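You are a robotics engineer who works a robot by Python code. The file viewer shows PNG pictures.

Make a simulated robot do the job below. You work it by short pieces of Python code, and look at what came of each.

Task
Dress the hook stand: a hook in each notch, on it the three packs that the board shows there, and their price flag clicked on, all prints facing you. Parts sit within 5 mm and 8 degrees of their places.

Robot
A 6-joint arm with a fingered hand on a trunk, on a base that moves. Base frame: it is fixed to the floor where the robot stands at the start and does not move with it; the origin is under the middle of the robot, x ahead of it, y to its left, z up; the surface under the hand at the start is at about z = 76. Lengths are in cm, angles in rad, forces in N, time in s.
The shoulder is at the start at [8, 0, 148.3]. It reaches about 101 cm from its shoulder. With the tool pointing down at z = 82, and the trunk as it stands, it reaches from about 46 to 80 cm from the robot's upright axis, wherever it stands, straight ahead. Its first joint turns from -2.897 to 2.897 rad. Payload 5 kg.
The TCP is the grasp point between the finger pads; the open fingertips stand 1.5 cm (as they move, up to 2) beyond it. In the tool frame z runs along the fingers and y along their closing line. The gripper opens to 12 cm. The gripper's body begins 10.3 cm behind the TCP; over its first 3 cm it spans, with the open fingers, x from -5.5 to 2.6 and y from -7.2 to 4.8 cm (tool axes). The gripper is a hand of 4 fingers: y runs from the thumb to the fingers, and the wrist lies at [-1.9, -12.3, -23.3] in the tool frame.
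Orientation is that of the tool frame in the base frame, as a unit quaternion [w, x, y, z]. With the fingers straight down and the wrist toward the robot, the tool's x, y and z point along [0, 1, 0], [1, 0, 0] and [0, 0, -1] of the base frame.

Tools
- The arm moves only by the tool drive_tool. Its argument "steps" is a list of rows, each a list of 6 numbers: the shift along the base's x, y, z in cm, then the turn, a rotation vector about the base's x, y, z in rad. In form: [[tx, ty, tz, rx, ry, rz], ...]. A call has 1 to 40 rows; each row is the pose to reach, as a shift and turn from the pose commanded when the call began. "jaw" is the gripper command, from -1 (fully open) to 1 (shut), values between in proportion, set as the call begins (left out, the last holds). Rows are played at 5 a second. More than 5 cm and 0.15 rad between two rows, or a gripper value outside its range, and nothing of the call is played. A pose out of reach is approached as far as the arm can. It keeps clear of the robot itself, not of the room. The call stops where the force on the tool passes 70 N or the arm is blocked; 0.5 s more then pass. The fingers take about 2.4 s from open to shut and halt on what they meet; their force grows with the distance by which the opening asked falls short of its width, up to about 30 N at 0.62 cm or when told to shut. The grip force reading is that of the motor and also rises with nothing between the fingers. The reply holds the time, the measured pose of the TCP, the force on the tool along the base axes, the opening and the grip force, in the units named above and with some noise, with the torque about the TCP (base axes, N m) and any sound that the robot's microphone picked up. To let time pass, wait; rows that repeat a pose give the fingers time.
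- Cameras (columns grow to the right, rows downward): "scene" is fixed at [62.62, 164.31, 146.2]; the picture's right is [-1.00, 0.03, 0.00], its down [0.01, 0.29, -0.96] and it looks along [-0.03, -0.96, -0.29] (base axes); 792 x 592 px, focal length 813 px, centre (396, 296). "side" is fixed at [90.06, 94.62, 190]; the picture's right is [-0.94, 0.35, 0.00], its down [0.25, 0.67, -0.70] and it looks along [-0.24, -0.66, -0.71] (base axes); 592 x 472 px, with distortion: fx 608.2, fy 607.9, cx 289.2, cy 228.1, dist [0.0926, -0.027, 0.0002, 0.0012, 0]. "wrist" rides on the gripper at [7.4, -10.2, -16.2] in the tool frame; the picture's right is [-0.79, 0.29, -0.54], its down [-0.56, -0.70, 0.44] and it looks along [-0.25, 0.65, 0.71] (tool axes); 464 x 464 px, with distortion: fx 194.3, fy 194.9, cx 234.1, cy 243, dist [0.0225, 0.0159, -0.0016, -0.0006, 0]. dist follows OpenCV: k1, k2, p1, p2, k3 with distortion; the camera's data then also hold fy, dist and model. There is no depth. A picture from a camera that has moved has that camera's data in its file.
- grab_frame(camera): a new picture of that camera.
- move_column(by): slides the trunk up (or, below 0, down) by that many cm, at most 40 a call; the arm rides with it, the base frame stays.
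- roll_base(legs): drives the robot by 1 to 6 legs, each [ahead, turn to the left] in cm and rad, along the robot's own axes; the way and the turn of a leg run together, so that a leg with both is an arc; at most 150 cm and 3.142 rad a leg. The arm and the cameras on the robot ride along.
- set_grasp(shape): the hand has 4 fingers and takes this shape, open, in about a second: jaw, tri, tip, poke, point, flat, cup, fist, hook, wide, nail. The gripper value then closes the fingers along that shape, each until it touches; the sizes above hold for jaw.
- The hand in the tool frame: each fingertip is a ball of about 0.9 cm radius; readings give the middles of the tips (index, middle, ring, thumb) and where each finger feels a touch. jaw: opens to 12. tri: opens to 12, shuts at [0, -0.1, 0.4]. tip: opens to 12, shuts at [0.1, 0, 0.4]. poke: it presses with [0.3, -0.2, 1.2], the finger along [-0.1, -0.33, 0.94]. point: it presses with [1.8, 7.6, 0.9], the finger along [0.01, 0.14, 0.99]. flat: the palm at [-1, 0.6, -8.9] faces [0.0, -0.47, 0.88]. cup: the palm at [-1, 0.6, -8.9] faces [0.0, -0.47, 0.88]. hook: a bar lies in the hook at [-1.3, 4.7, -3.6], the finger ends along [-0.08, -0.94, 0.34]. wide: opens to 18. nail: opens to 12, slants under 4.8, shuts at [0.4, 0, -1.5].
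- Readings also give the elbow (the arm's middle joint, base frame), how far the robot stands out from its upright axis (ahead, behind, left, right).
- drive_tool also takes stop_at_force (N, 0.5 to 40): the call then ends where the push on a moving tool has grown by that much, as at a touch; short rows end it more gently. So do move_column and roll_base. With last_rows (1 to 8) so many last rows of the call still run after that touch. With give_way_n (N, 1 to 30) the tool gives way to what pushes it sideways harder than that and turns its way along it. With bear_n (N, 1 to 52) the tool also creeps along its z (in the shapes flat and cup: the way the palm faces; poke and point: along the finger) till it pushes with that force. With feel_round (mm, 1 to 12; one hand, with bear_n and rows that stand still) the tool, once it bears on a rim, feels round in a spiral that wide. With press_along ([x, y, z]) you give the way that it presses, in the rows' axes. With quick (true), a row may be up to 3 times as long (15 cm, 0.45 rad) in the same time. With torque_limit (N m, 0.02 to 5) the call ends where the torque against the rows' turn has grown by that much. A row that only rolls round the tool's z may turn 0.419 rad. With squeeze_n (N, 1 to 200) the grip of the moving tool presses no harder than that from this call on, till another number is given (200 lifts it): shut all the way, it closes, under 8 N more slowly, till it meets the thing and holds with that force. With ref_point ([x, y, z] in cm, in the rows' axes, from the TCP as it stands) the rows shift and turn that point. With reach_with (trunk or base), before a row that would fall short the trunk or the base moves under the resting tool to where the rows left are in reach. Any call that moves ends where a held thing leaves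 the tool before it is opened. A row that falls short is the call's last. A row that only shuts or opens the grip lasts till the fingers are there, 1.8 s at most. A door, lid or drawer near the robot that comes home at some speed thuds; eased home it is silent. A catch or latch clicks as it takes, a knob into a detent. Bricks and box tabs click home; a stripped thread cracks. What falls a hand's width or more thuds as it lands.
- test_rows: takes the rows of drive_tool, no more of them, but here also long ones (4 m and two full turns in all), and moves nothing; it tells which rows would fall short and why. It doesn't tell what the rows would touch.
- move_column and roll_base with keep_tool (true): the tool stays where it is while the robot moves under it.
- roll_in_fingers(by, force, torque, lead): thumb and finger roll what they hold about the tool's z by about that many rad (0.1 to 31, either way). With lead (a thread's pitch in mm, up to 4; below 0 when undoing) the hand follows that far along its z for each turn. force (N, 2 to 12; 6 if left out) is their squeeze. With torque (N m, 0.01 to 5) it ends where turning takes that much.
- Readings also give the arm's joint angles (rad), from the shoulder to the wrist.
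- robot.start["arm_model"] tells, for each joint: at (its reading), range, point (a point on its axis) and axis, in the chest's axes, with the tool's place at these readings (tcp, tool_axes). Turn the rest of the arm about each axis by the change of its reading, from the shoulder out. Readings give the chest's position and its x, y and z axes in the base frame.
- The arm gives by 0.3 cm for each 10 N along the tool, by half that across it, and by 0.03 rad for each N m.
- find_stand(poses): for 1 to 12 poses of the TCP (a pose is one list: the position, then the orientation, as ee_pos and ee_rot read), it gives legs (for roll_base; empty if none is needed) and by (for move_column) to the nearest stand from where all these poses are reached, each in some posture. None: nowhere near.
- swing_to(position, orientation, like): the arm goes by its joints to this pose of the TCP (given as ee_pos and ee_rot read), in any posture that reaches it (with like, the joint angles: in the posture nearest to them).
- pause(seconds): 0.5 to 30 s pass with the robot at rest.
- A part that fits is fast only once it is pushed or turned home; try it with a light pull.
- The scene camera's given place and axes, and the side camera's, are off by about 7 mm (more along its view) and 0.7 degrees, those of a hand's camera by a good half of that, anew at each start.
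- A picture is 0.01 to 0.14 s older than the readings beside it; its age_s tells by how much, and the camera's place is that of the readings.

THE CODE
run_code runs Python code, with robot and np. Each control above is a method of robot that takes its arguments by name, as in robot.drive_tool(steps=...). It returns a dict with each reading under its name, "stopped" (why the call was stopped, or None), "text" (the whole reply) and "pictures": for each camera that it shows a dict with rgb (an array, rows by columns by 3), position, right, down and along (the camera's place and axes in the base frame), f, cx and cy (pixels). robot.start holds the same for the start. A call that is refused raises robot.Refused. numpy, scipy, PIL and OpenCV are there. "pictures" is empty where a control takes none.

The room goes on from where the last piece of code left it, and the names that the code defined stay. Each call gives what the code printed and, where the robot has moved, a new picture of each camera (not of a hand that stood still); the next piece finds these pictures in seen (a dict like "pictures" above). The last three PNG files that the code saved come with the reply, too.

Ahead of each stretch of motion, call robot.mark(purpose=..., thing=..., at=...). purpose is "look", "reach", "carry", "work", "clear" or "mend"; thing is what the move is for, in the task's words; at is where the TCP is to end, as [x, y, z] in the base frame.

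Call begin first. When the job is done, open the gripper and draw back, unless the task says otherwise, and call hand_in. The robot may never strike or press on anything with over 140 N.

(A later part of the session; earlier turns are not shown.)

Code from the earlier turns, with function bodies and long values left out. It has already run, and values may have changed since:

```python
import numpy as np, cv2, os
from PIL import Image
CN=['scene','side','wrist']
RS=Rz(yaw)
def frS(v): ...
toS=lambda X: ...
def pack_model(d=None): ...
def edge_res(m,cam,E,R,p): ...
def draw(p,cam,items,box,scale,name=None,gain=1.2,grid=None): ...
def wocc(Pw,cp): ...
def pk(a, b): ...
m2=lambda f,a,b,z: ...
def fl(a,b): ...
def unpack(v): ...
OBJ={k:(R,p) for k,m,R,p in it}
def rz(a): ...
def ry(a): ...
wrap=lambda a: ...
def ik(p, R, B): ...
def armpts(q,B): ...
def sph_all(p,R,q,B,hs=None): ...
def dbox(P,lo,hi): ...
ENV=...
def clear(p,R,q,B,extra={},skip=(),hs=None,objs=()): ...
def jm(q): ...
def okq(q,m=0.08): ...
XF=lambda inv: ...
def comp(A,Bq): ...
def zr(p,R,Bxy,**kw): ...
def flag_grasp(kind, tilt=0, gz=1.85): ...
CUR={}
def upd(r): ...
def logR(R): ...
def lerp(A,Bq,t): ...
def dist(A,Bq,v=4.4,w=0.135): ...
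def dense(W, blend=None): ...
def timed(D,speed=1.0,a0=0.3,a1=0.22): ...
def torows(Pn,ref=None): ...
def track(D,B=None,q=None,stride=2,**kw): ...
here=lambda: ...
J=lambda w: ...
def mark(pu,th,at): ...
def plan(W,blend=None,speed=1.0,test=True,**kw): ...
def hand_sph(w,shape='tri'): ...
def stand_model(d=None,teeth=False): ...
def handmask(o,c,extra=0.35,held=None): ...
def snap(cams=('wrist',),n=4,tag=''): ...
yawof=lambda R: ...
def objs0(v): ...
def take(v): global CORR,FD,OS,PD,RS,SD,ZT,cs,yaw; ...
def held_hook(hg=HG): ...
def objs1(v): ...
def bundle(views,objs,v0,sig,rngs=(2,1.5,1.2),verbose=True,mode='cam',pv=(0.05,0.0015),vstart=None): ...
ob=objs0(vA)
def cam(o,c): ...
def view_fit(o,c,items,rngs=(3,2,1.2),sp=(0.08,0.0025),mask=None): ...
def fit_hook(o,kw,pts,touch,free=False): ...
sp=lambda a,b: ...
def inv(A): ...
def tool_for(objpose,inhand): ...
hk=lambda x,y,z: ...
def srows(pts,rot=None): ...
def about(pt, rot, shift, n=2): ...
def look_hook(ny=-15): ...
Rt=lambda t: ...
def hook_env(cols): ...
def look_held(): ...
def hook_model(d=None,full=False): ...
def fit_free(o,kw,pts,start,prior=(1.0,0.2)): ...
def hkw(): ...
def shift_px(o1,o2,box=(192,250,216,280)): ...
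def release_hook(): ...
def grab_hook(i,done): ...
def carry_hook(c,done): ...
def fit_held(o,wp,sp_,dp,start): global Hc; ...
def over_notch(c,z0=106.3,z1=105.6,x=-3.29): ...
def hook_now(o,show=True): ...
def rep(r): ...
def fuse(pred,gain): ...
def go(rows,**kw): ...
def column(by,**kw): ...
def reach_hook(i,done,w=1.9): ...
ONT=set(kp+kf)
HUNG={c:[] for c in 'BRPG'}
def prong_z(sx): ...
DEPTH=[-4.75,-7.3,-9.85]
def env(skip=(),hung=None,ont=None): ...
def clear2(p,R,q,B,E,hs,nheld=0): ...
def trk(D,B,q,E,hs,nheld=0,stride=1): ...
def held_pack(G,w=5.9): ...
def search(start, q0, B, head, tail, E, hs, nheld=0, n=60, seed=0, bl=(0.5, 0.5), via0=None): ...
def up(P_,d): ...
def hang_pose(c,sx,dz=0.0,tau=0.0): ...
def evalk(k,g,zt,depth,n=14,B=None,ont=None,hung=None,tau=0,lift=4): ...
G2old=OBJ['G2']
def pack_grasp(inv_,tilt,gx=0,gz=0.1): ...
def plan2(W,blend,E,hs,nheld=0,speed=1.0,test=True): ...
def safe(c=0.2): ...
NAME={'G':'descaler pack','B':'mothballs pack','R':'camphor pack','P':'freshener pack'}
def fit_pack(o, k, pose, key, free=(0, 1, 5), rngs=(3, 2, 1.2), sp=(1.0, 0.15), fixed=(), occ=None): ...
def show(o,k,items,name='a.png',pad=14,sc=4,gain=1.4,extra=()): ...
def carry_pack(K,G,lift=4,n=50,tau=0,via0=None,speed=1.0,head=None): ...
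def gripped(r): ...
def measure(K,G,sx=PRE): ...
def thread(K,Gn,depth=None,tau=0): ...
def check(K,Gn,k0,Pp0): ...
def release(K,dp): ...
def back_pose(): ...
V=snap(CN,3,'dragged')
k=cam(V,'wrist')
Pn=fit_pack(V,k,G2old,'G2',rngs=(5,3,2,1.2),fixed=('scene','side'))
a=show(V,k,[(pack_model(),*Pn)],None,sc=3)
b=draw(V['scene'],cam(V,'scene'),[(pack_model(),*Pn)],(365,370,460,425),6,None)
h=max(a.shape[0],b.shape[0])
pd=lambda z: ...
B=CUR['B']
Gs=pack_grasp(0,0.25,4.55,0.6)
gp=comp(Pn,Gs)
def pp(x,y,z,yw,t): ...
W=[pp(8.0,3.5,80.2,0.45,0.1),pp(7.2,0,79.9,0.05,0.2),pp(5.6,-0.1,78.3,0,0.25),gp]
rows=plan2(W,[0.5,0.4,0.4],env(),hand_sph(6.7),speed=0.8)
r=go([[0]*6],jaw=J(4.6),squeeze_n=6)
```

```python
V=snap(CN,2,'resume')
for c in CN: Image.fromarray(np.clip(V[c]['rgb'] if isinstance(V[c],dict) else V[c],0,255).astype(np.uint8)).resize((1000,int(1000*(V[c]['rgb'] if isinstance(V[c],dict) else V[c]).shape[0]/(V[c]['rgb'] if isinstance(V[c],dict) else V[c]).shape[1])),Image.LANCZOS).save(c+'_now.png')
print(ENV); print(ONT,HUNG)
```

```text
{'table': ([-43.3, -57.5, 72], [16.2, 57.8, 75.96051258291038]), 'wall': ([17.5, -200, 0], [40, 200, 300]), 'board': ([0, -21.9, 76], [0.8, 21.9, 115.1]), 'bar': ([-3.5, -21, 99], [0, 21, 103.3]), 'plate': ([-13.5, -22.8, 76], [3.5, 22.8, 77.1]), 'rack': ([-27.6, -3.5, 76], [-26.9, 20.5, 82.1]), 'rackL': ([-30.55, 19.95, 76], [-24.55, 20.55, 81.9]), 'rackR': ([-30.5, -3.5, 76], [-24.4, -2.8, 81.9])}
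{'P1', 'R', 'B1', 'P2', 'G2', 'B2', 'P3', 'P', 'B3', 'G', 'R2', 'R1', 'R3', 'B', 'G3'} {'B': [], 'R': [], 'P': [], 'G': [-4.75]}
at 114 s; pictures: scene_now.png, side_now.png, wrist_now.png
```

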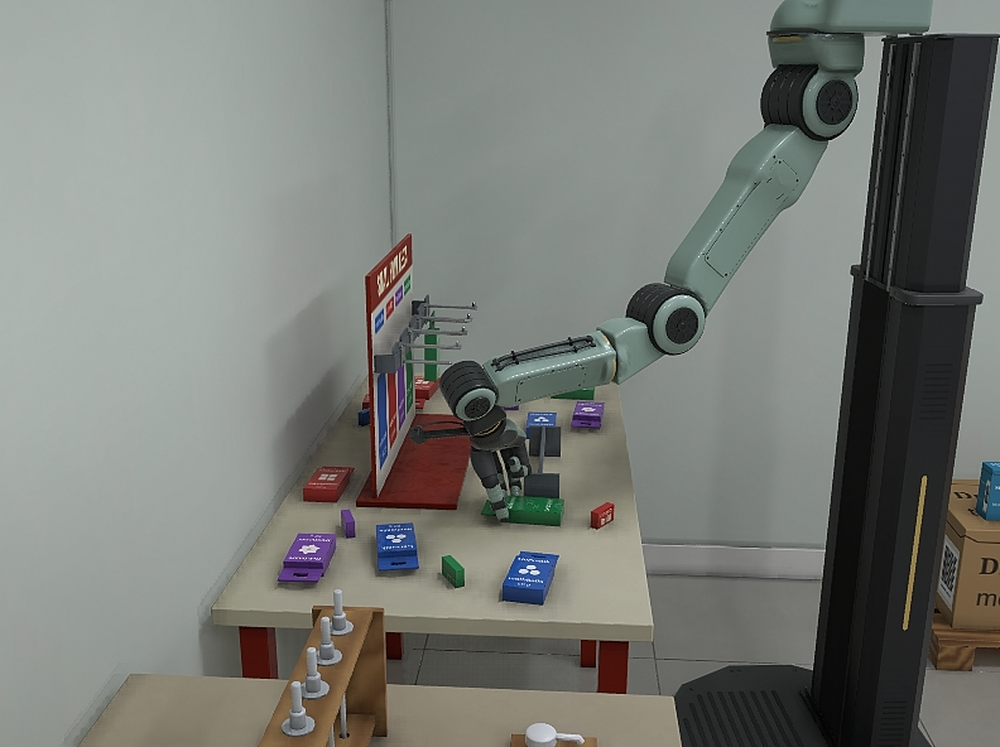

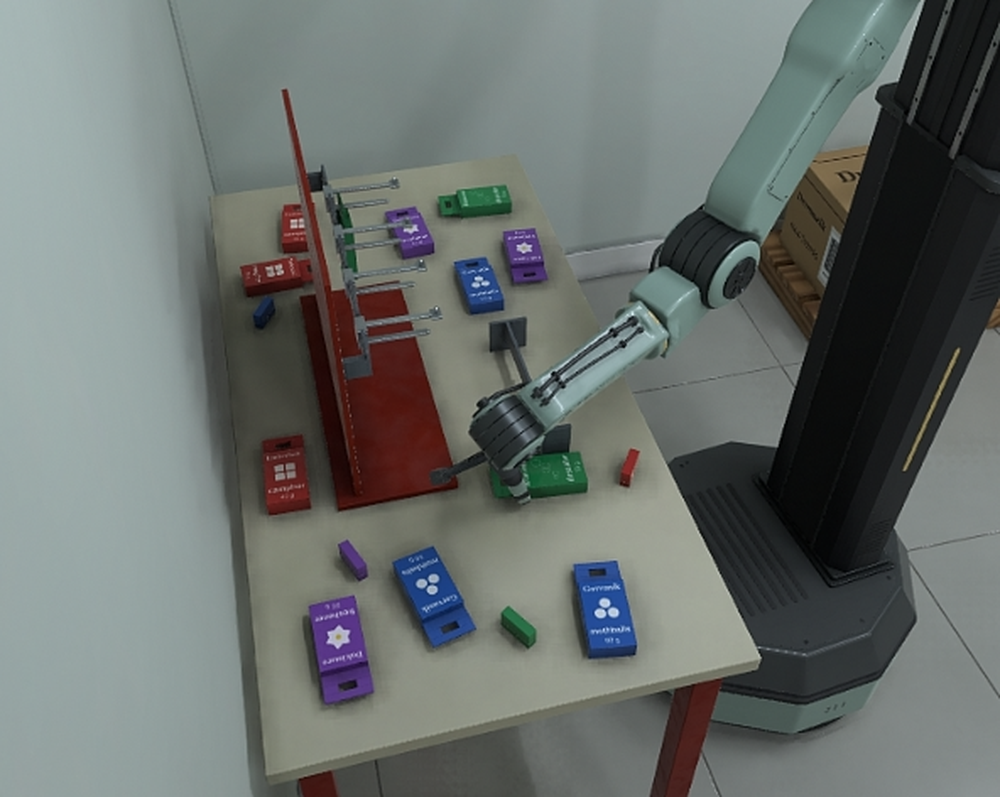

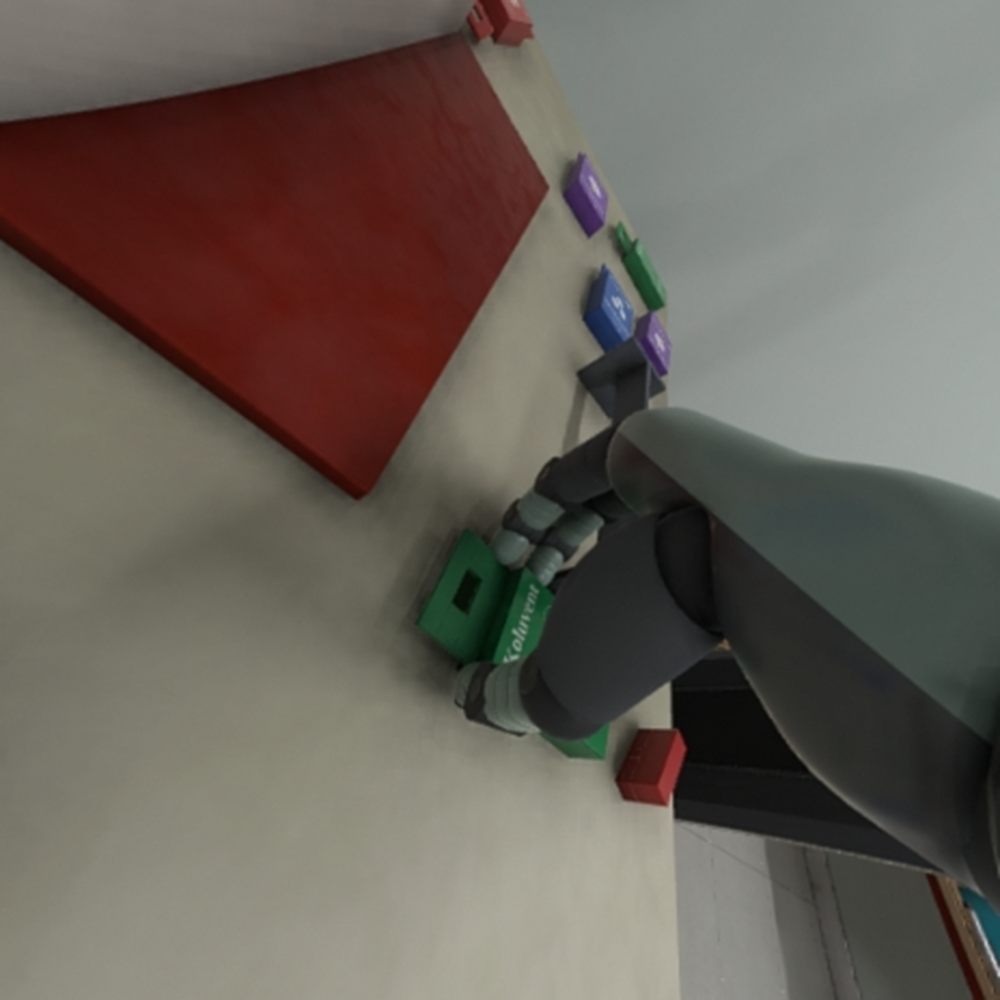

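```python
Gc=comp(inv(OBJ['G2']),here()); print(Gc[1],Gs[1],logR(Gc[0].T@Gs[0]))
z0=OBJ['G2'][1][2]
for cx,cy,yw in ((-22,32,0.5),(-22,31,0.45),(-22.5,30.5,0.4),(-22,30,0.4)):
    Pt=(RS@rz(yw),frS([cx,cy,z0])); hs,nhd=held_pack(Gc); E=env(ont=ONT-{'G2'})
    D=dense([here(),comp(Pt,Gc)]); t=trk(D,CUR['B'],CUR['q'],E,hs,nhd); print(cx,cy,yw,t)
    old=OBJ['G2']; OBJ['G2']=Pt
    evalk('G2',(0,0.2,0,0.35),141.95,-7.3,n=20,lift=3.5); OBJ['G2']=old
```

```text
[ 4.62  -0.167  1.104] [ 4.654 -0.1    1.007] [ 0.003 -0.    -0.004]
-22 32 0.5 {'ok': True, 'joint': (0.033, 4, 0.0), 'clear': (0.47, 'rackL/5', 0.0), 'mid': 1.4, 'sing': 1.7, 'L': 0.31, 'q': array([-0.55,  0.65,  0.72, -0.61, -1.7 ,  1.67]), 'score': 0.22000000000000003}
141.95 G2 (0, 0.2, 0, 0.35) pick 2.37 table/0 [ 1.08 -1.79] rows 14 (0.149, 4, 0.13) (0.83, 'prongP/42', 0.76) 0.24 [ 0.52 -0.13  1.64 -1.18 -0.26  2.66] | in: (0.203, 5, 0.9) (1.37, 'hungG/0', 0.9) 0.26
-22 31 0.45 {'ok': True, 'joint': (0.033, 4, 0.0), 'clear': (0.47, 'rackL/5', 0.0), 'mid': 1.4, 'sing': 1.72, 'L': 0.29, 'q': array([-0.53,  0.64,  0.73, -0.6 , -1.72,  1.69]), 'score': 0.22000000000000003}
141.95 G2 (0, 0.2, 0, 0.35) pick 2.37 table/0 [ 1.08 -1.81] rows 14 (0.131, 4, 0.13) (0.92, 'prongP/42', 0.76) 0.24 [ 0.52 -0.13  1.64 -1.18 -0.26  2.66] | in: (0.203, 5, 0.9) (1.37, 'hungG/0', 0.9) 0.26
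-22.5 30.5 0.4 {'ok': True, 'joint': (0.033, 4, 0.0), 'clear': (0.47, 'rackL/5', 0.0), 'mid': 1.4, 'sing': 1.75, 'L': 0.26, 'q': array([-0.52,  0.63,  0.75, -0.59, -1.75,  1.72]), 'score': 0.22000000000000003}
141.95 G2 (0, 0.2, 0, 0.35) pick 2.37 table/0 [ 1.09 -1.83] rows 14 (0.106, 4, 0.13) (1.05, 'prongP/42', 0.76) 0.24 [ 0.52 -0.13  1.64 -1.18 -0.26  2.66] | in: (0.203, 5, 0.9) (1.37, 'hungG/0', 0.9) 0.26
-22 30 0.4 {'ok': True, 'joint': (0.033, 4, 0.0), 'clear': (0.47, 'rackL/5', 0.0), 'mid': 1.4, 'sing': 1.74, 'L': 0.27, 'q': array([-0.5 ,  0.64,  0.74, -0.59, -1.74,  1.71]), 'score': 0.22000000000000003}
141.95 G2 (0, 0.2, 0, 0.35) pick 2.37 table/0 [ 1.08 -1.82] rows 14 (0.114, 4, 0.13) (1.02, 'prongP/43', 0.76) 0.24 [ 0.52 -0.13  1.64 -1.18 -0.26  2.66] | in: (0.203, 5, 0.9) (1.37, 'hungG/0', 0.9) 0.26
at 114 s; pictures: none, as the robot has not moved
```

```python
Pt=(RS@rz(0.45),frS([-22,31,z0])); hs,nhd=held_pack(Gc); E=env(ont=ONT-{'G2'})
T=comp(Pt,Gc); rows=plan2([T],[],E,hs,nhd,speed=0.45); safe(0.2)
mark('carry',NAME['G'],T[1]); r=go(rows,stop_at_force=8)
V=snap(CN,3,'G2 slid'); k=view_fit(V,'wrist',[ob['S']]); 
P2=fit_pack(V,k,comp(here(),inv(Gc)),'G2',rngs=(6,3,2,1.2),fixed=('scene','side'))
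print(toS(P2[1]),yawof(RS.T@P2[0]))
a=show(V,k,[(pack_model(),*P2)],None); u=cam(V,'side').proj(P2[1]).astype(int); b=draw(V['side'],cam(V,'side'),[(pack_model(),*P2)],(u[0]-60,u[1]-55,u[0]+60,u[1]+45),5,None,1.3)
h=max(a.shape[0],b.shape[0]); pd=lambda z:np.pad(z,((0,h-z.shape[0]),(0,0),(0,0))); Image.fromarray(np.hstack([pd(a),pd(b)])).save('a.png')
```

```text
11 rows {'joint': (0.033, 4, 0.0), 'clear': (0.47, 'rackL/5', 0.0), 'mid': 1.4, 'sing': 1.72, 'q': array([-0.53,  0.64,  0.73, -0.6 , -1.72,  1.69]), 'score': 0.22000000000000003}
stop:  | time 118.4 ee_pos [60.47, 17.23, 78.17] force [0.2, -0.8, -0.3] grip_width 5.26 gripper_force 6.2 touch [[1.08, 2.8, 0.64], [-1.14, 2.75, 0.39], None, [-0.06, -2.98, 0.32]] | z_trunk 141.95
view [ 0.013  0.051  0.011  0.002  0.002 -0.001] med 0.17 268
fit G2 [-0.096 -0.011  0.     0.     0.    -0.005] sd [0.015 0.016 0.003] n [68, 69, 5] med 0.11
[-22.062  30.91   77.075] 0.4457282383154552
at 118 s; pictures: scene, wrist, side, a.png
```

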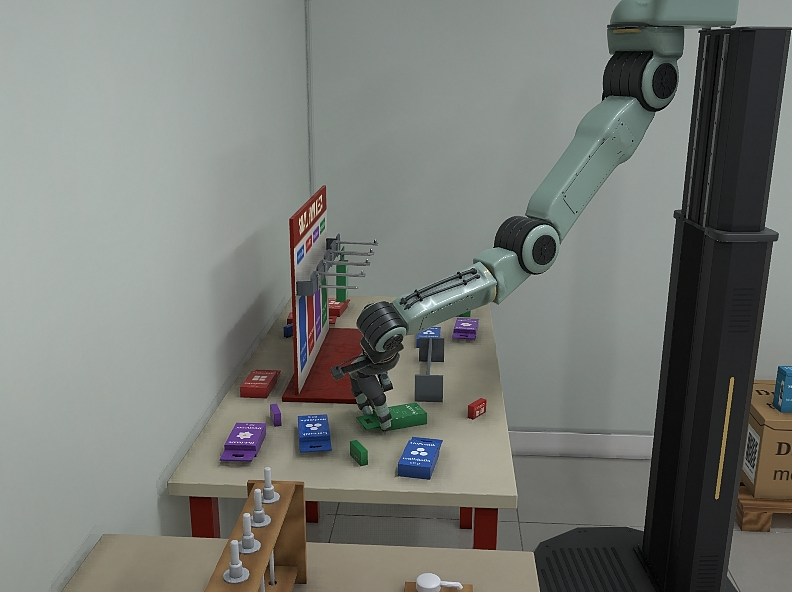

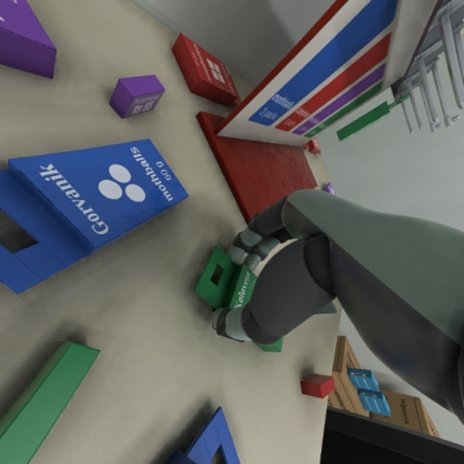

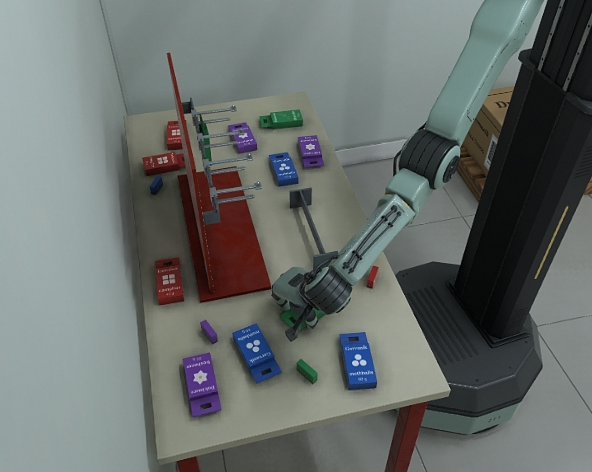

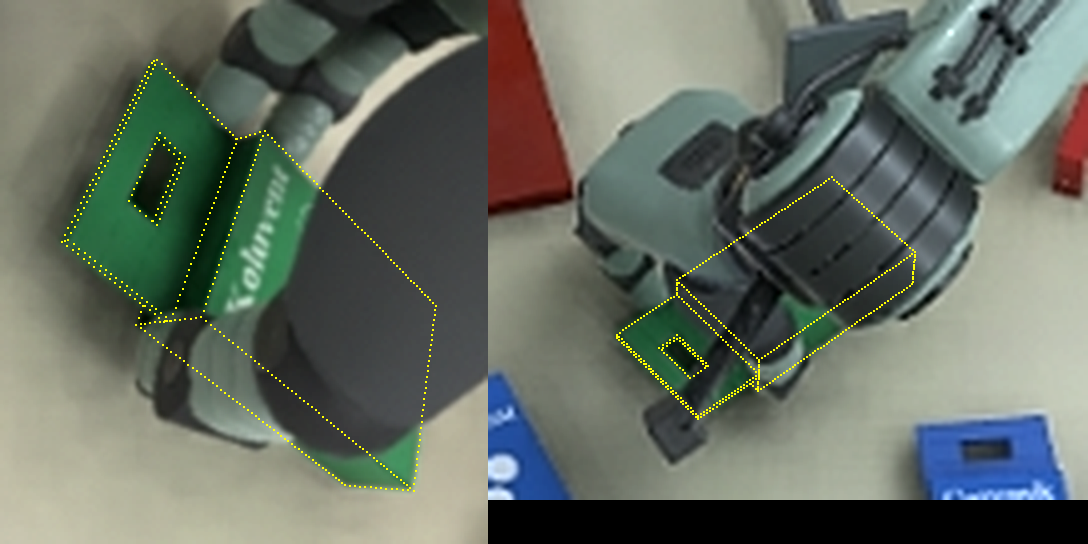

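```python
K='G2'; OBJ[K]=P2; G=pack_grasp(0,0.2,0,0.35); gp=comp(OBJ[K],G)
rows=plan2([gp],[],env(ont=ONT-{K}),hand_sph(7.2),speed=0.5); safe()
mark('reach',NAME['G'],gp[1]); r=go([[0]*6]+rows,jaw=J(7.2))
r=go([[0]*6],jaw=1,squeeze_n=12); assert gripped(r)
rows=carry_pack(K,G,lift=3.5); safe()
mark('carry',NAME['G'],comp(hang_pose('G',-7.3,-.3),G)[1]); r=go(rows); ONT.discard(K)
V,k,Pp,Gn=measure(K,G)
```

```text
4 rows {'joint': (0.197, 4, 0.86), 'clear': (2.36, 'table/0', 0.86), 'mid': 2.4, 'sing': 1.72, 'q': array([-0.54,  0.44,  1.08, -0.61, -1.81,  1.65]), 'score': 0.9448535816308004}
stop:  | time 120.9 ee_pos [56.06, 15.97, 77.93] force [0.0, -0.1, 0.6] grip_width 7.21 gripper_force 0.0 | z_trunk 141.95
stop:  | time 122.2 ee_pos [56.1, 15.93, 77.95] force [-0.6, -0.5, -0.7] mean force [-0.2, -0.09, 0.34] grip_width 5.36 gripper_force 12.1 touch [[1.13, 2.83, 0.58], [-1.12, 2.75, 0.48], None, [0.0, -3.13, 0.38]] | z_trunk 141.95
18 rows {'joint': (0.129, 4, 0.09), 'clear': (1.0, 'rackL/33', 0.22), 'mid': 1.0, 'sing': 0.24, 'q': array([ 0.52, -0.13,  1.64, -1.18, -0.26,  2.65]), 'score': 0.2877423305867278}
stop:  | time 126.3 ee_pos [57.88, -30.53, 92.27] force [-0.6, -0.2, 0.1] grip_width 5.07 gripper_force 12.3 touch [[1.14, 2.86, 0.48], [-0.96, 2.82, 0.47], None, [0.02, -2.89, 0.37]] | z_trunk 141.95
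view [-0.164  0.012  0.03  -0.001  0.003 -0.001] med 0.17 94
fit G2 [-0.087  0.08   0.205  0.006 -0.005  0.002] sd [0.022 0.033 0.044 0.007 0.01  0.006] n [118, 30, 12] med 0.11
slot [-14.823 -14.841  98.825] vs prong -15.0 98.95 turn [-0.001 -0.006  0.005]
at 126 s; pictures: scene, wrist, side, a.png
```

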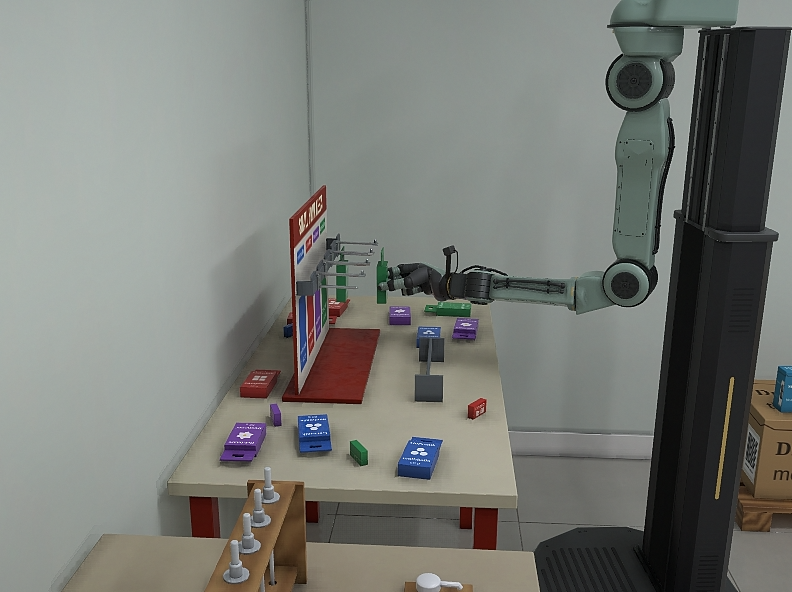

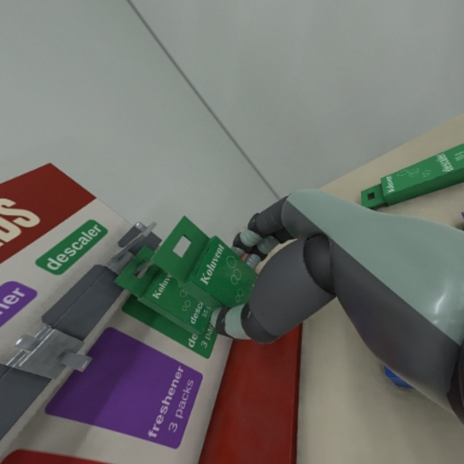

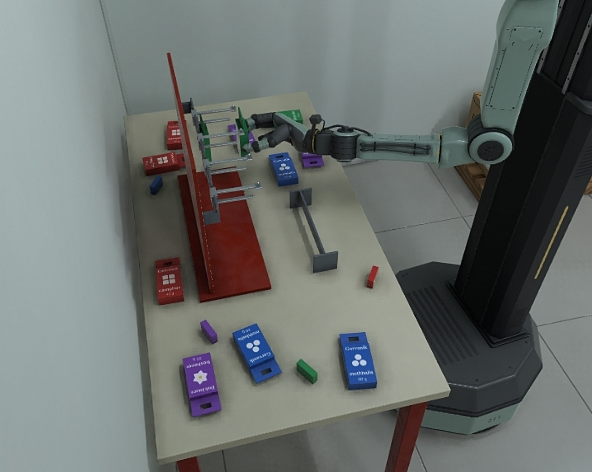

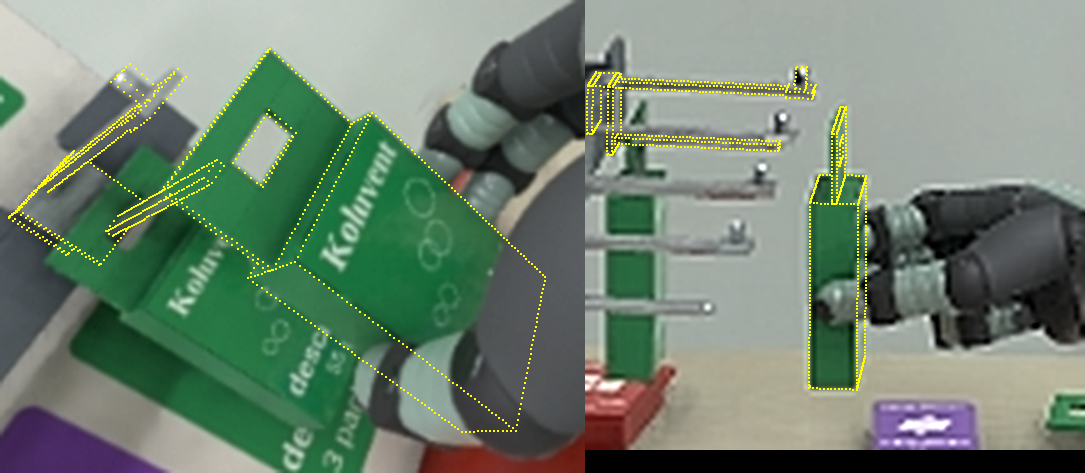

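```python
r,dp=thread(K,Gn); s,P2=check(K,Gn,k,Pp)
```

```text
10 rows {'joint': (0.236, 5, 0.95), 'clear': (0.83, 'hungG/0', 0.95), 'mid': 1.0, 'sing': 0.26, 'q': array([ 0.44,  0.05,  1.45, -1.28, -0.34,  2.77]), 'score': 0.3628952970881732}
stop:  | time 129.8 ee_pos [65.3, -31.51, 92.24] force [-0.6, -0.3, 0.3] grip_width 5.1 gripper_force 12.0 touch [[1.13, 2.78, 0.5], [-1.11, 2.81, 0.55], None, [0.13, -3.02, 0.25]] | z_trunk 141.95
fit G2 [ 0.132  0.227  0.234  0.031 -0.021 -0.023] sd [0.034 0.063 0.121 0.009 0.014 0.008] n [118] med 0.11
slot [ -7.49  -14.877  98.98 ] prong z 99.06 turn [ 0.024 -0.022  0.036]
at 130 s; pictures: scene, wrist, side, a.png
```

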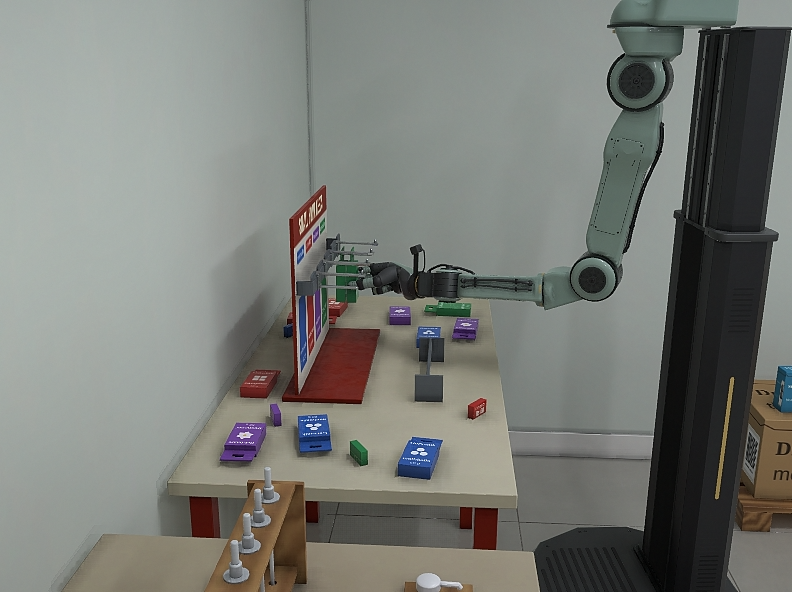

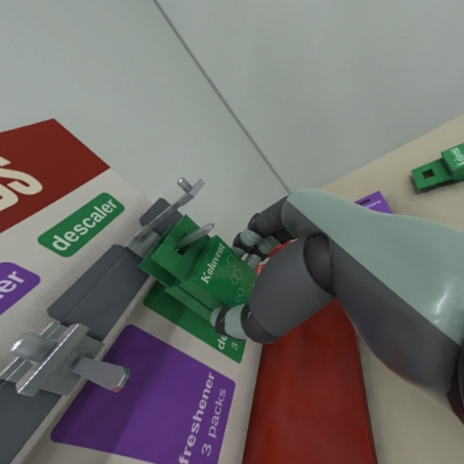

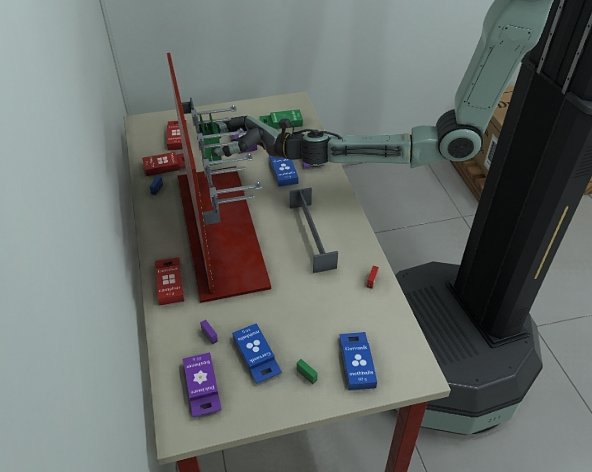

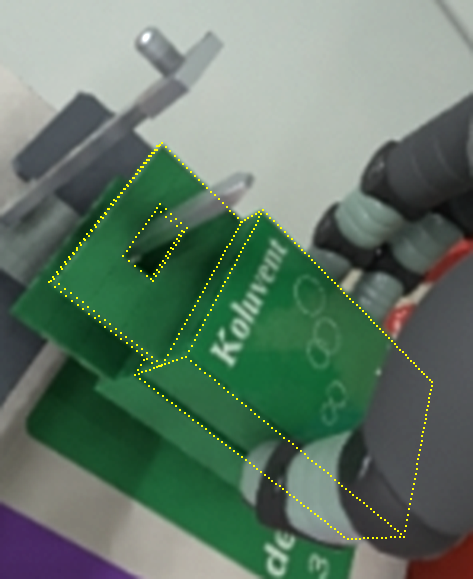

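```python
r=release(K,dp)
for zt,g in ((141.95,(0,0.3,0,0.35)),(124,(0,0.1,0,0.35)),(124,(0,0.15,0,0.35)),(124,(0,0.0,0,0.35))):
    evalk('G3',g,zt,-9.85,n=20,lift=3.5)
```

```text
stop:  | time 131.3 ee_pos [65.32, -31.51, 92.23] force [-0.4, -0.1, -0.2] mean force [-0.07, -0.06, -0.12] grip_width 7.22 gripper_force 0.1 | z_trunk 141.95
141.95 G3 (0, 0.3, 0, 0.35) pick 2.26 table/0 [ 0.9  -1.26] rows 13 (0.595, 2, 0.0) (1.3, 'studG/42', 0.99) 0.34 [ 0.51 -0.13  1.7  -0.8  -0.35  2.22] | in: (0.667, 5, 0.86) (1.3, 'hungG/0', 0.86) 0.35
124 G3 (0, 0.1, 0, 0.35) pick 2.48 table/0 [ 1.57 -1.61] rows 13 (0.327, 4, 0.15) (1.3, 'studG/42', 0.99) 0.52 [ 0.52 -0.11  2.08 -0.47 -0.53  1.94] | in: (0.486, 2, 0.0) (1.44, 'hungG/0', 0.86) 0.53
124 G3 (0, 0.15, 0, 0.35) pick 2.42 table/0 [ 1.53 -1.63] rows 13 (0.304, 4, 0.19) (1.3, 'studG/42', 0.99) 0.59 [ 0.52 -0.1   2.11 -0.42 -0.6   1.87] | in: (0.459, 2, 0.0) (1.4, 'hungG/0', 0.86) 0.6
124 G3 (0, 0.0, 0, 0.35) pick 2.59 table/0 [ 1.63 -1.57] rows 13 (0.375, 4, 0.14) (1.3, 'studG/42', 0.99) 0.39 [ 0.52 -0.13  2.02 -0.63 -0.4   2.17] | in: (0.545, 2, 0.0) (1.46, 'hungG/15', 0.86) 0.4
at 131 s; pictures: scene, wrist, side
```

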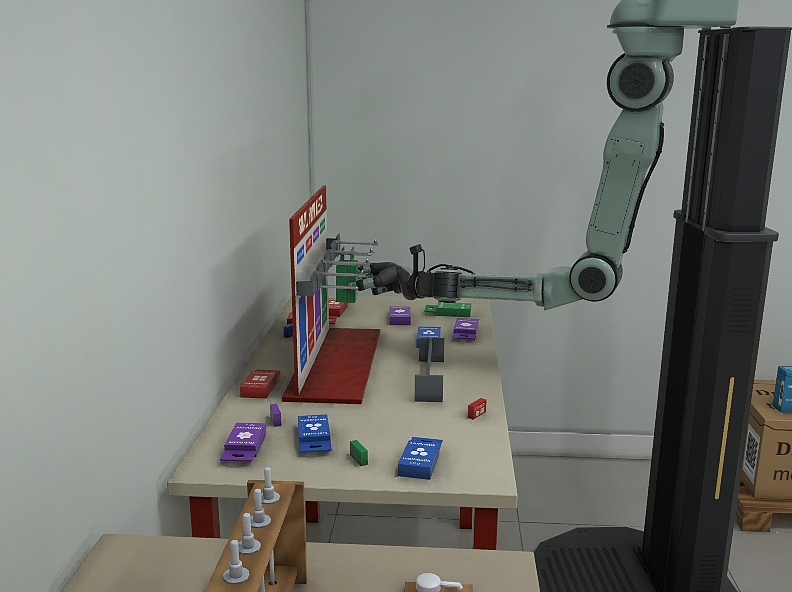

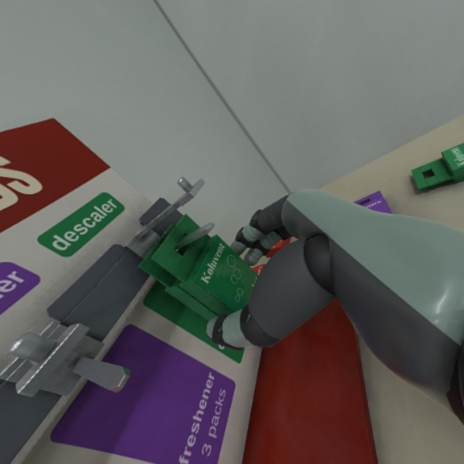

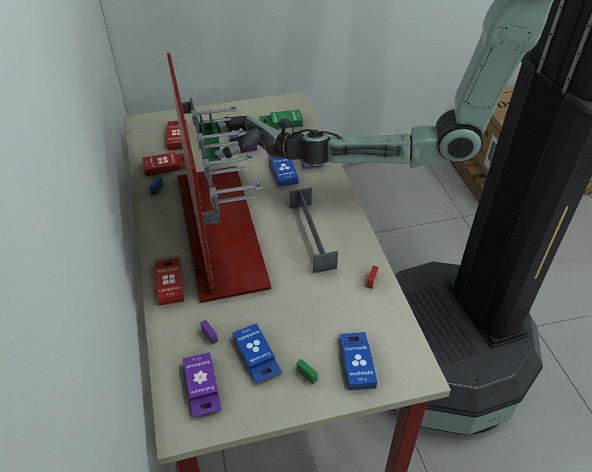

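```python
def reach_plan(K,G,head=None,above=5,raise_=0,n=50,via0=None,w=7.2,speed=1.0):
    gp=comp(OBJ[K],G); E=env(); hs=hand_sph(w); head=[back_pose()] if head is None else head
    tail=[up(gp,raise_)] if raise_ else [up(gp,above),gp]
    W,bl,t,Ls=search(here(),CUR['q'],CUR['B'],head,tail,E,hs,0,n=n,via0=via0)
    return plan2(W,bl,E,hs,speed=speed),gp
K='G3'; G=pack_grasp(0,0.1,0,0.35); dz=CUR['B'][3]-124
rows,gp=reach_plan(K,G,raise_=dz+1.0)
```

```text
17 rows {'joint': (0.249, 5, 0.0), 'clear': (0.53, 'hungG/15', 0.0), 'mid': 3.5, 'sing': 0.28, 'q': array([ 0.93,  0.48,  1.58, -0.52, -1.63,  0.63]), 'score': 0.44046605563102165}
at 131 s; pictures: scene, wrist, side
```

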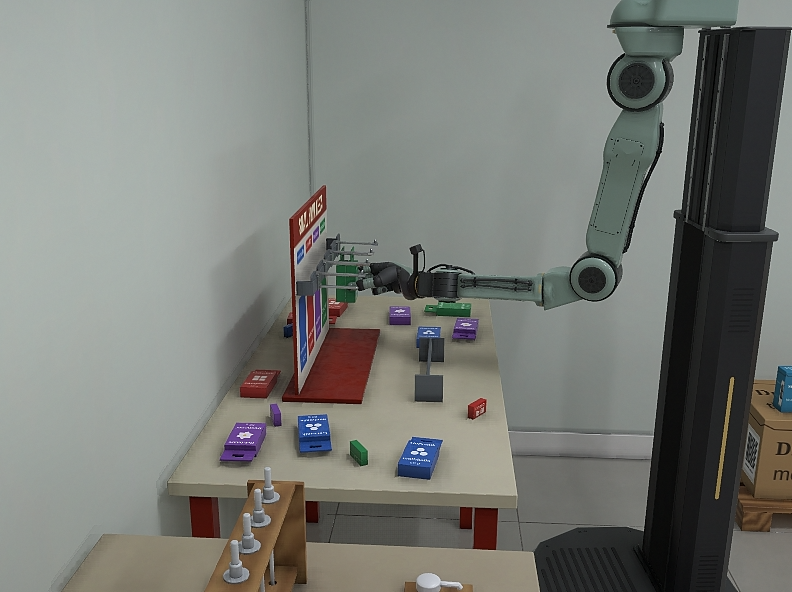

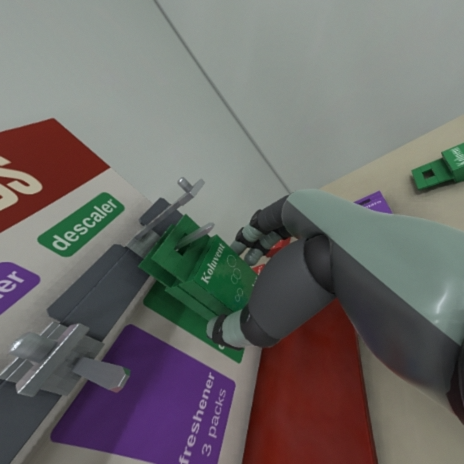

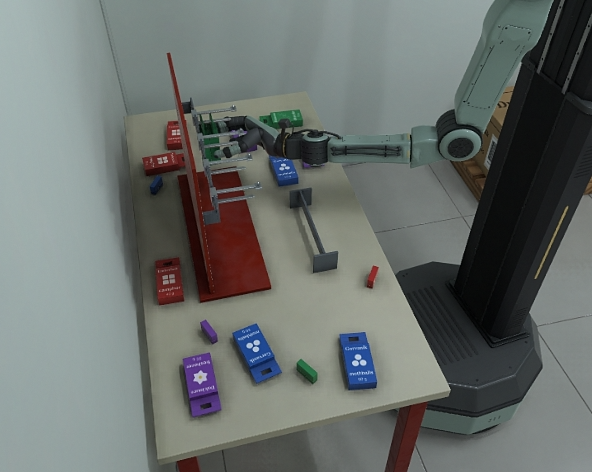

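```python
rows,gp=reach_plan(K,G,raise_=dz); safe()
mark('reach',NAME['G'],gp[1]); r=go(rows)
V=snap(CN,3,'over G3'); k=view_fit(V,'wrist',[ob['S']]); P2=fit_pack(V,k,OBJ[K],K,fixed=('scene','side'))
print(comp(inv(P2),up(here(),-dz))[1],G[1],CUR['B'])
a=show(V,k,[(pack_model(),*P2)],'a.png')
```

```text
17 rows {'joint': (0.249, 5, 0.0), 'clear': (0.53, 'hungG/15', 0.0), 'mid': 3.5, 'sing': 0.28, 'q': array([ 0.93,  0.47,  1.57, -0.52, -1.61,  0.65]), 'score': 0.44034955108299645}
stop:  | time 135.2 ee_pos [37.45, -55.32, 95.87] force [-0.3, -0.2, 0.7] grip_width 7.24 gripper_force 0.0 | z_trunk 141.95
view [0. 0. 0. 0. 0. 0.] med nan 0
fit G3 [-0.035  0.057  0.     0.     0.    -0.004] sd [0.012 0.012 0.003] n [187, 66, 75] med 0.09
[ 0.005 -0.175  0.809] [ 0.042 -0.1    0.768] (0.02, 0.01, 0.0, 141.95)
at 135 s; pictures: scene, wrist, side, a.png
```

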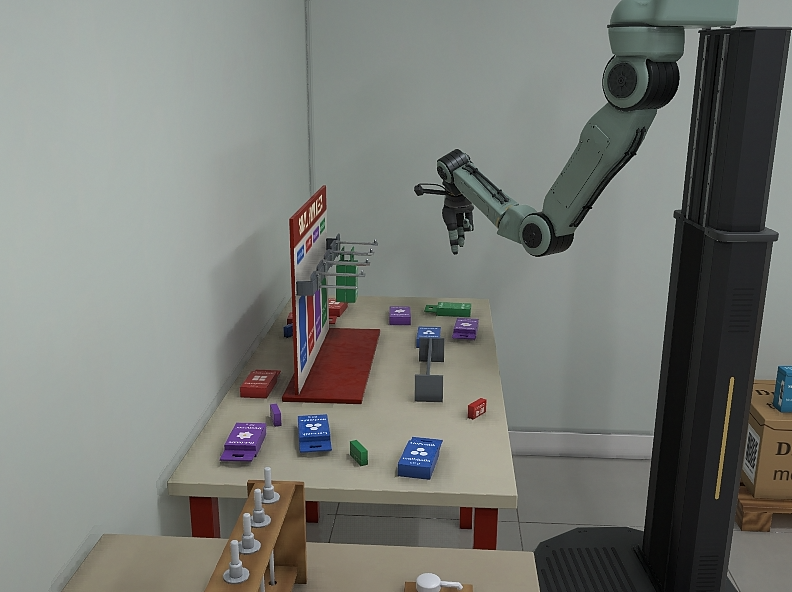

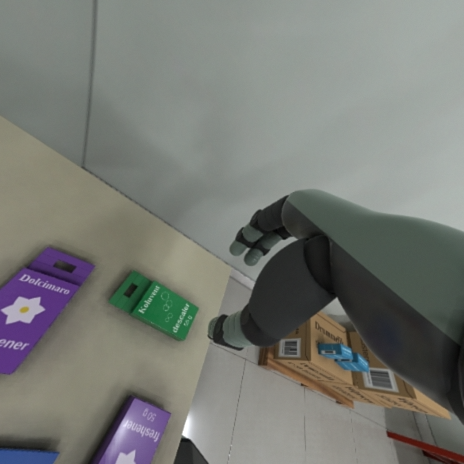

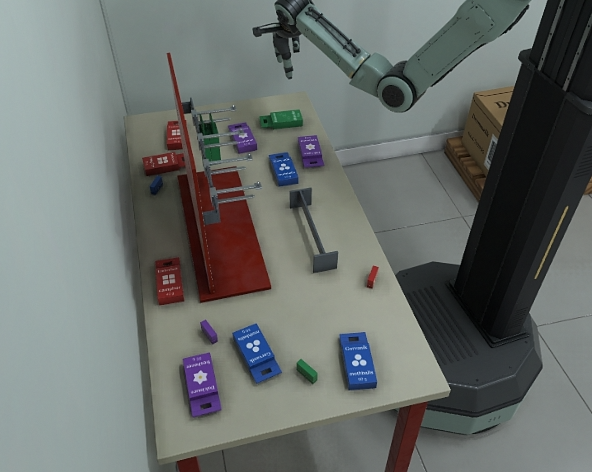

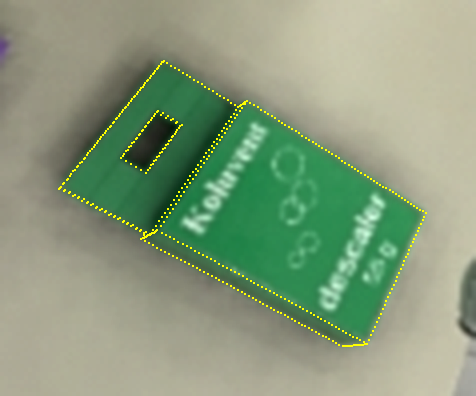

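```python
el=np.array(CUR['r']['elbow']); print('elbow S',toS(el),'after',el[2]-dz, CUR['r']['trunk travel left (down, up)'])
B2=(0,0,0,124); print(clear2(gp[1],gp[0],CUR['q'],B2,env(ont=ONT-{K}),hand_sph(7.2)))
assert toS(el)[0]<-51 or el[2]-dz>85
r=column(-dz); print(comp(inv(OBJ[K]),here())[1])
```

```text
elbow S [-53.384  -6.136 107.41 ] after 89.46000000000001 [-69.7, 14.3]
(2.4770900469914694, 'table/0')
stop:  | time 137.9 ee_pos [37.57, -55.33, 78.08] force [-0.1, -0.9, 0.5] grip_width 7.24 gripper_force 0.1 | z_trunk 123.95
[-0.001 -0.119  0.906]
at 138 s; pictures: scene, wrist, side
```

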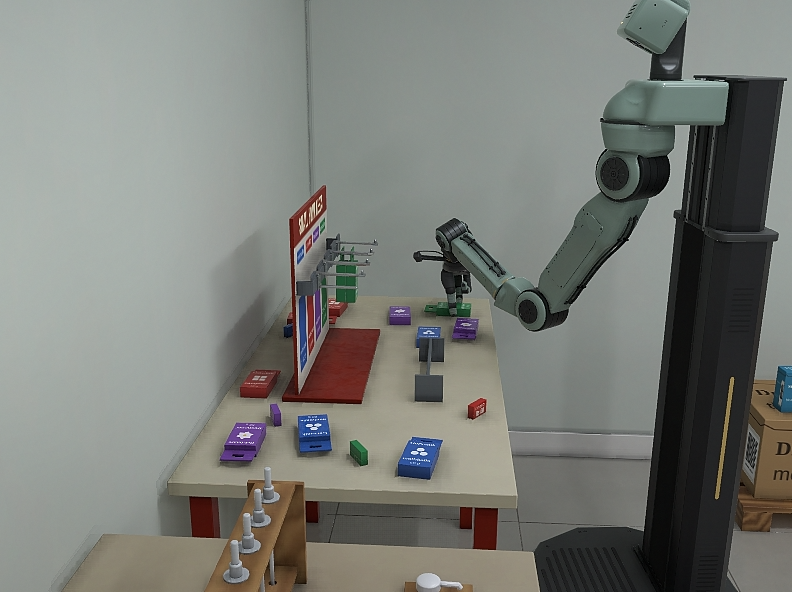

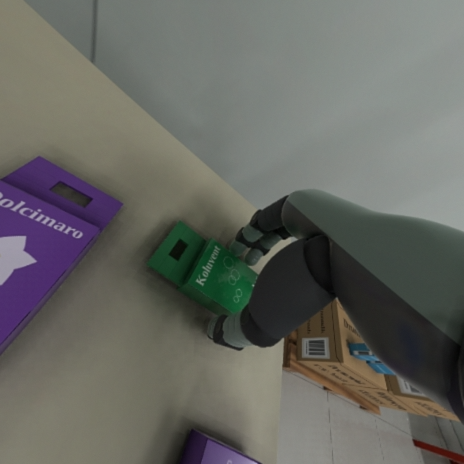

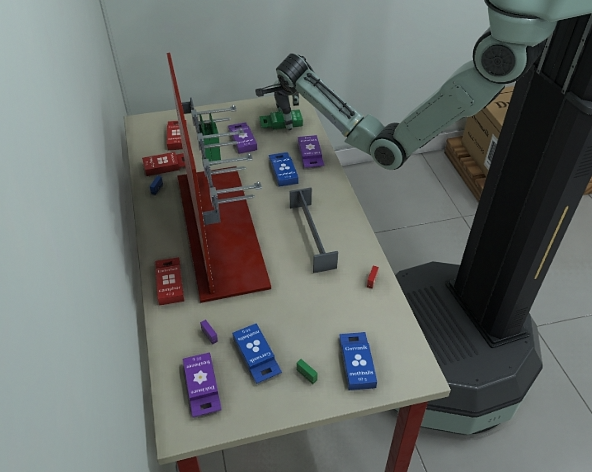

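```python
def pick_carry(K,lift=3.5,**kw):
    G=comp(inv(OBJ[K]),here())
    rows=carry_pack(K,G,lift=lift,**kw); safe()
    r=go([[0]*6],jaw=1,squeeze_n=12); assert gripped(r)
    c=K[0]; mark('carry',NAME[c],comp(hang_pose(c,DEPTH[len(HUNG[c])],-.3),G)[1]); r=go(rows); ONT.discard(K); assert not r['stopped']
    return measure(K,G)
V,k,Pp,Gn=pick_carry(K)
```

```text
17 rows {'joint': (0.322, 4, 0.17), 'clear': (1.3, 'studG/42', 0.99), 'mid': 3.0, 'sing': 0.51, 'q': array([ 0.52, -0.12,  2.08, -0.47, -0.52,  1.95]), 'score': 1.2013753753941347}
stop:  | time 139.2 ee_pos [37.46, -55.22, 77.98] force [0.6, 0.3, 0.5] mean force [0.04, -0.01, -0.27] grip_width 5.39 gripper_force 12.4 touch [[1.1, 2.72, 0.44], [-1.11, 2.68, 0.45], None, [0.06, -3.11, 0.37]] | z_trunk 123.95
stop:  | time 143.0 ee_pos [57.6, -30.54, 92.08] force [0.3, -0.9, -1.1] grip_width 5.08 gripper_force 12.1 touch [[1.17, 2.74, 0.47], [-1.19, 2.61, 0.53], None, [0.01, -2.98, 0.28]] | z_trunk 123.95
view [-0.09   0.013 -0.001  0.001  0.003 -0.   ] med 0.17 100
fit G3 [-0.098  0.081  0.148  0.006  0.005 -0.009] sd [0.009 0.033 0.043 0.009 0.01  0.004] n [187, 31, 13] med 0.14
slot [-14.755 -14.914  98.754] vs prong -15.0 98.95 turn [0.01  0.008 0.008]
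at 143 s; pictures: scene, wrist, side, a.png
```

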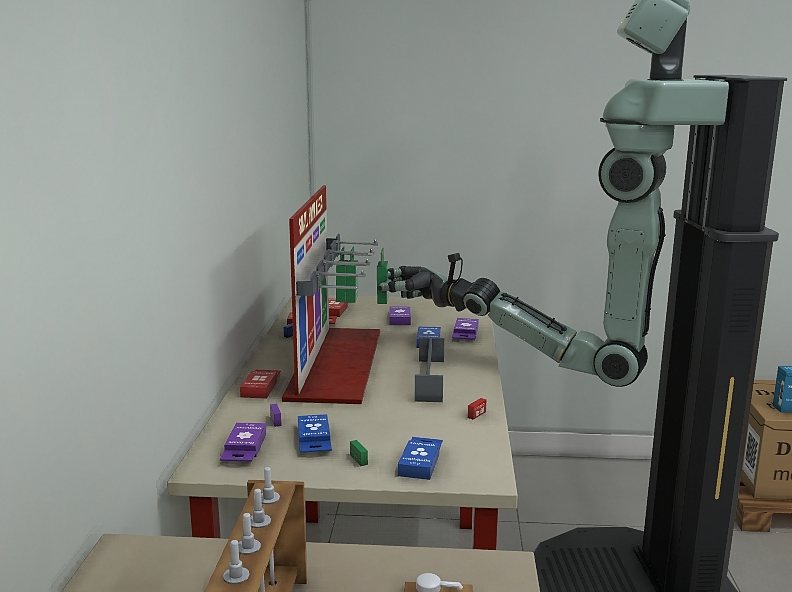

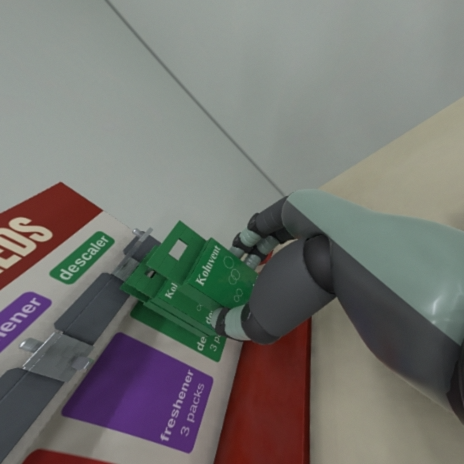

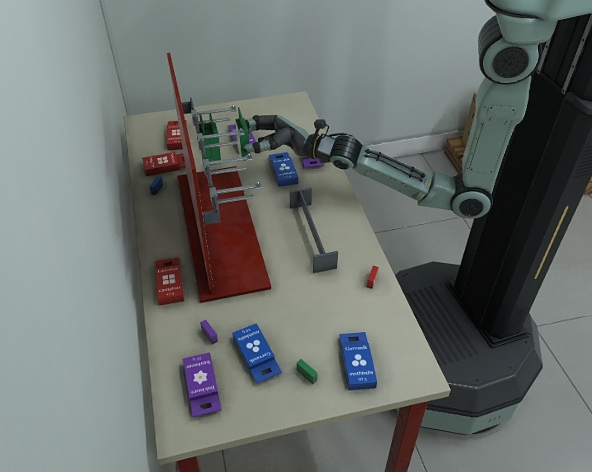

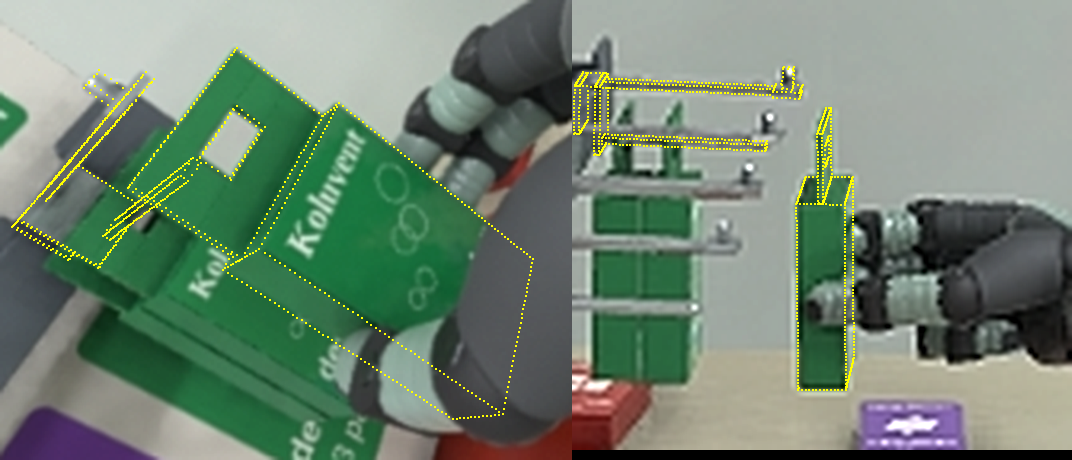

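```python
r,dp=thread(K,Gn); s,P2=check(K,Gn,k,Pp)
for g in ((1,0.05,0,0.35),(1,0.1,0,0.35),(1,0.0,0,0.35)):
    evalk('P2',g,124,-4.75,n=20,lift=3.5,hung={'B':[],'R':[],'P':[],'G':DEPTH})
```

```text
7 rows {'joint': (0.483, 2, 0.0), 'clear': (1.05, 'hungG/15', 0.95), 'mid': 1.2, 'sing': 0.52, 'q': array([ 0.47, -0.01,  1.96, -0.6 , -0.53,  2.07]), 'score': 0.48395188341407563}
stop:  | time 145.4 ee_pos [62.68, -31.29, 92.32] force [-0.7, -0.4, -1.2] grip_width 5.08 gripper_force 11.9 touch [[1.22, 2.62, 0.47], [-1.09, 2.68, 0.59], None, [0.08, -2.95, 0.21]] | z_trunk 123.95
fit G3 [ 0.001  0.046  0.039  0.002 -0.001 -0.001] sd [0.011 0.053 0.1   0.009 0.012 0.005] n [171] med 0.1
slot [ -9.696 -14.95   98.782] prong z 99.01 turn [ 0.002 -0.005  0.001]
124 P2 (1, 0.05, 0, 0.35) pick 2.23 self [ 1.2  -1.52] rows 17 (0.358, 5, 0.99) (1.3, 'studP/42', 0.99) 1.12 [ 0.85  0.1   1.92  1.46 -1.43 -2.64] | in: (0.305, 5, 0.93) (1.7, 'hungG/16', 0.64) 1.29
124 P2 (1, 0.1, 0, 0.35) pick 2.16 self [ 1.15 -1.53] rows 17 (0.426, 5, 0.99) (1.3, 'studP/42', 0.99) 1.07 [ 0.85  0.12  1.94  1.42 -1.45 -2.58] | in: (0.376, 5, 0.93) (1.7, 'hungG/16', 0.86) 1.32
124 P2 (1, 0.0, 0, 0.35) pick 2.3 self [ 1.25 -1.51] rows 17 (0.288, 5, 0.99) (1.3, 'studP/42', 0.99) 1.07 [ 0.85  0.09  1.9   1.5  -1.41 -2.71] | in: (0.232, 5, 0.93) (1.7, 'hungG/16', 0.64) 1.27
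at 145 s; pictures: scene, wrist, side, a.png
```

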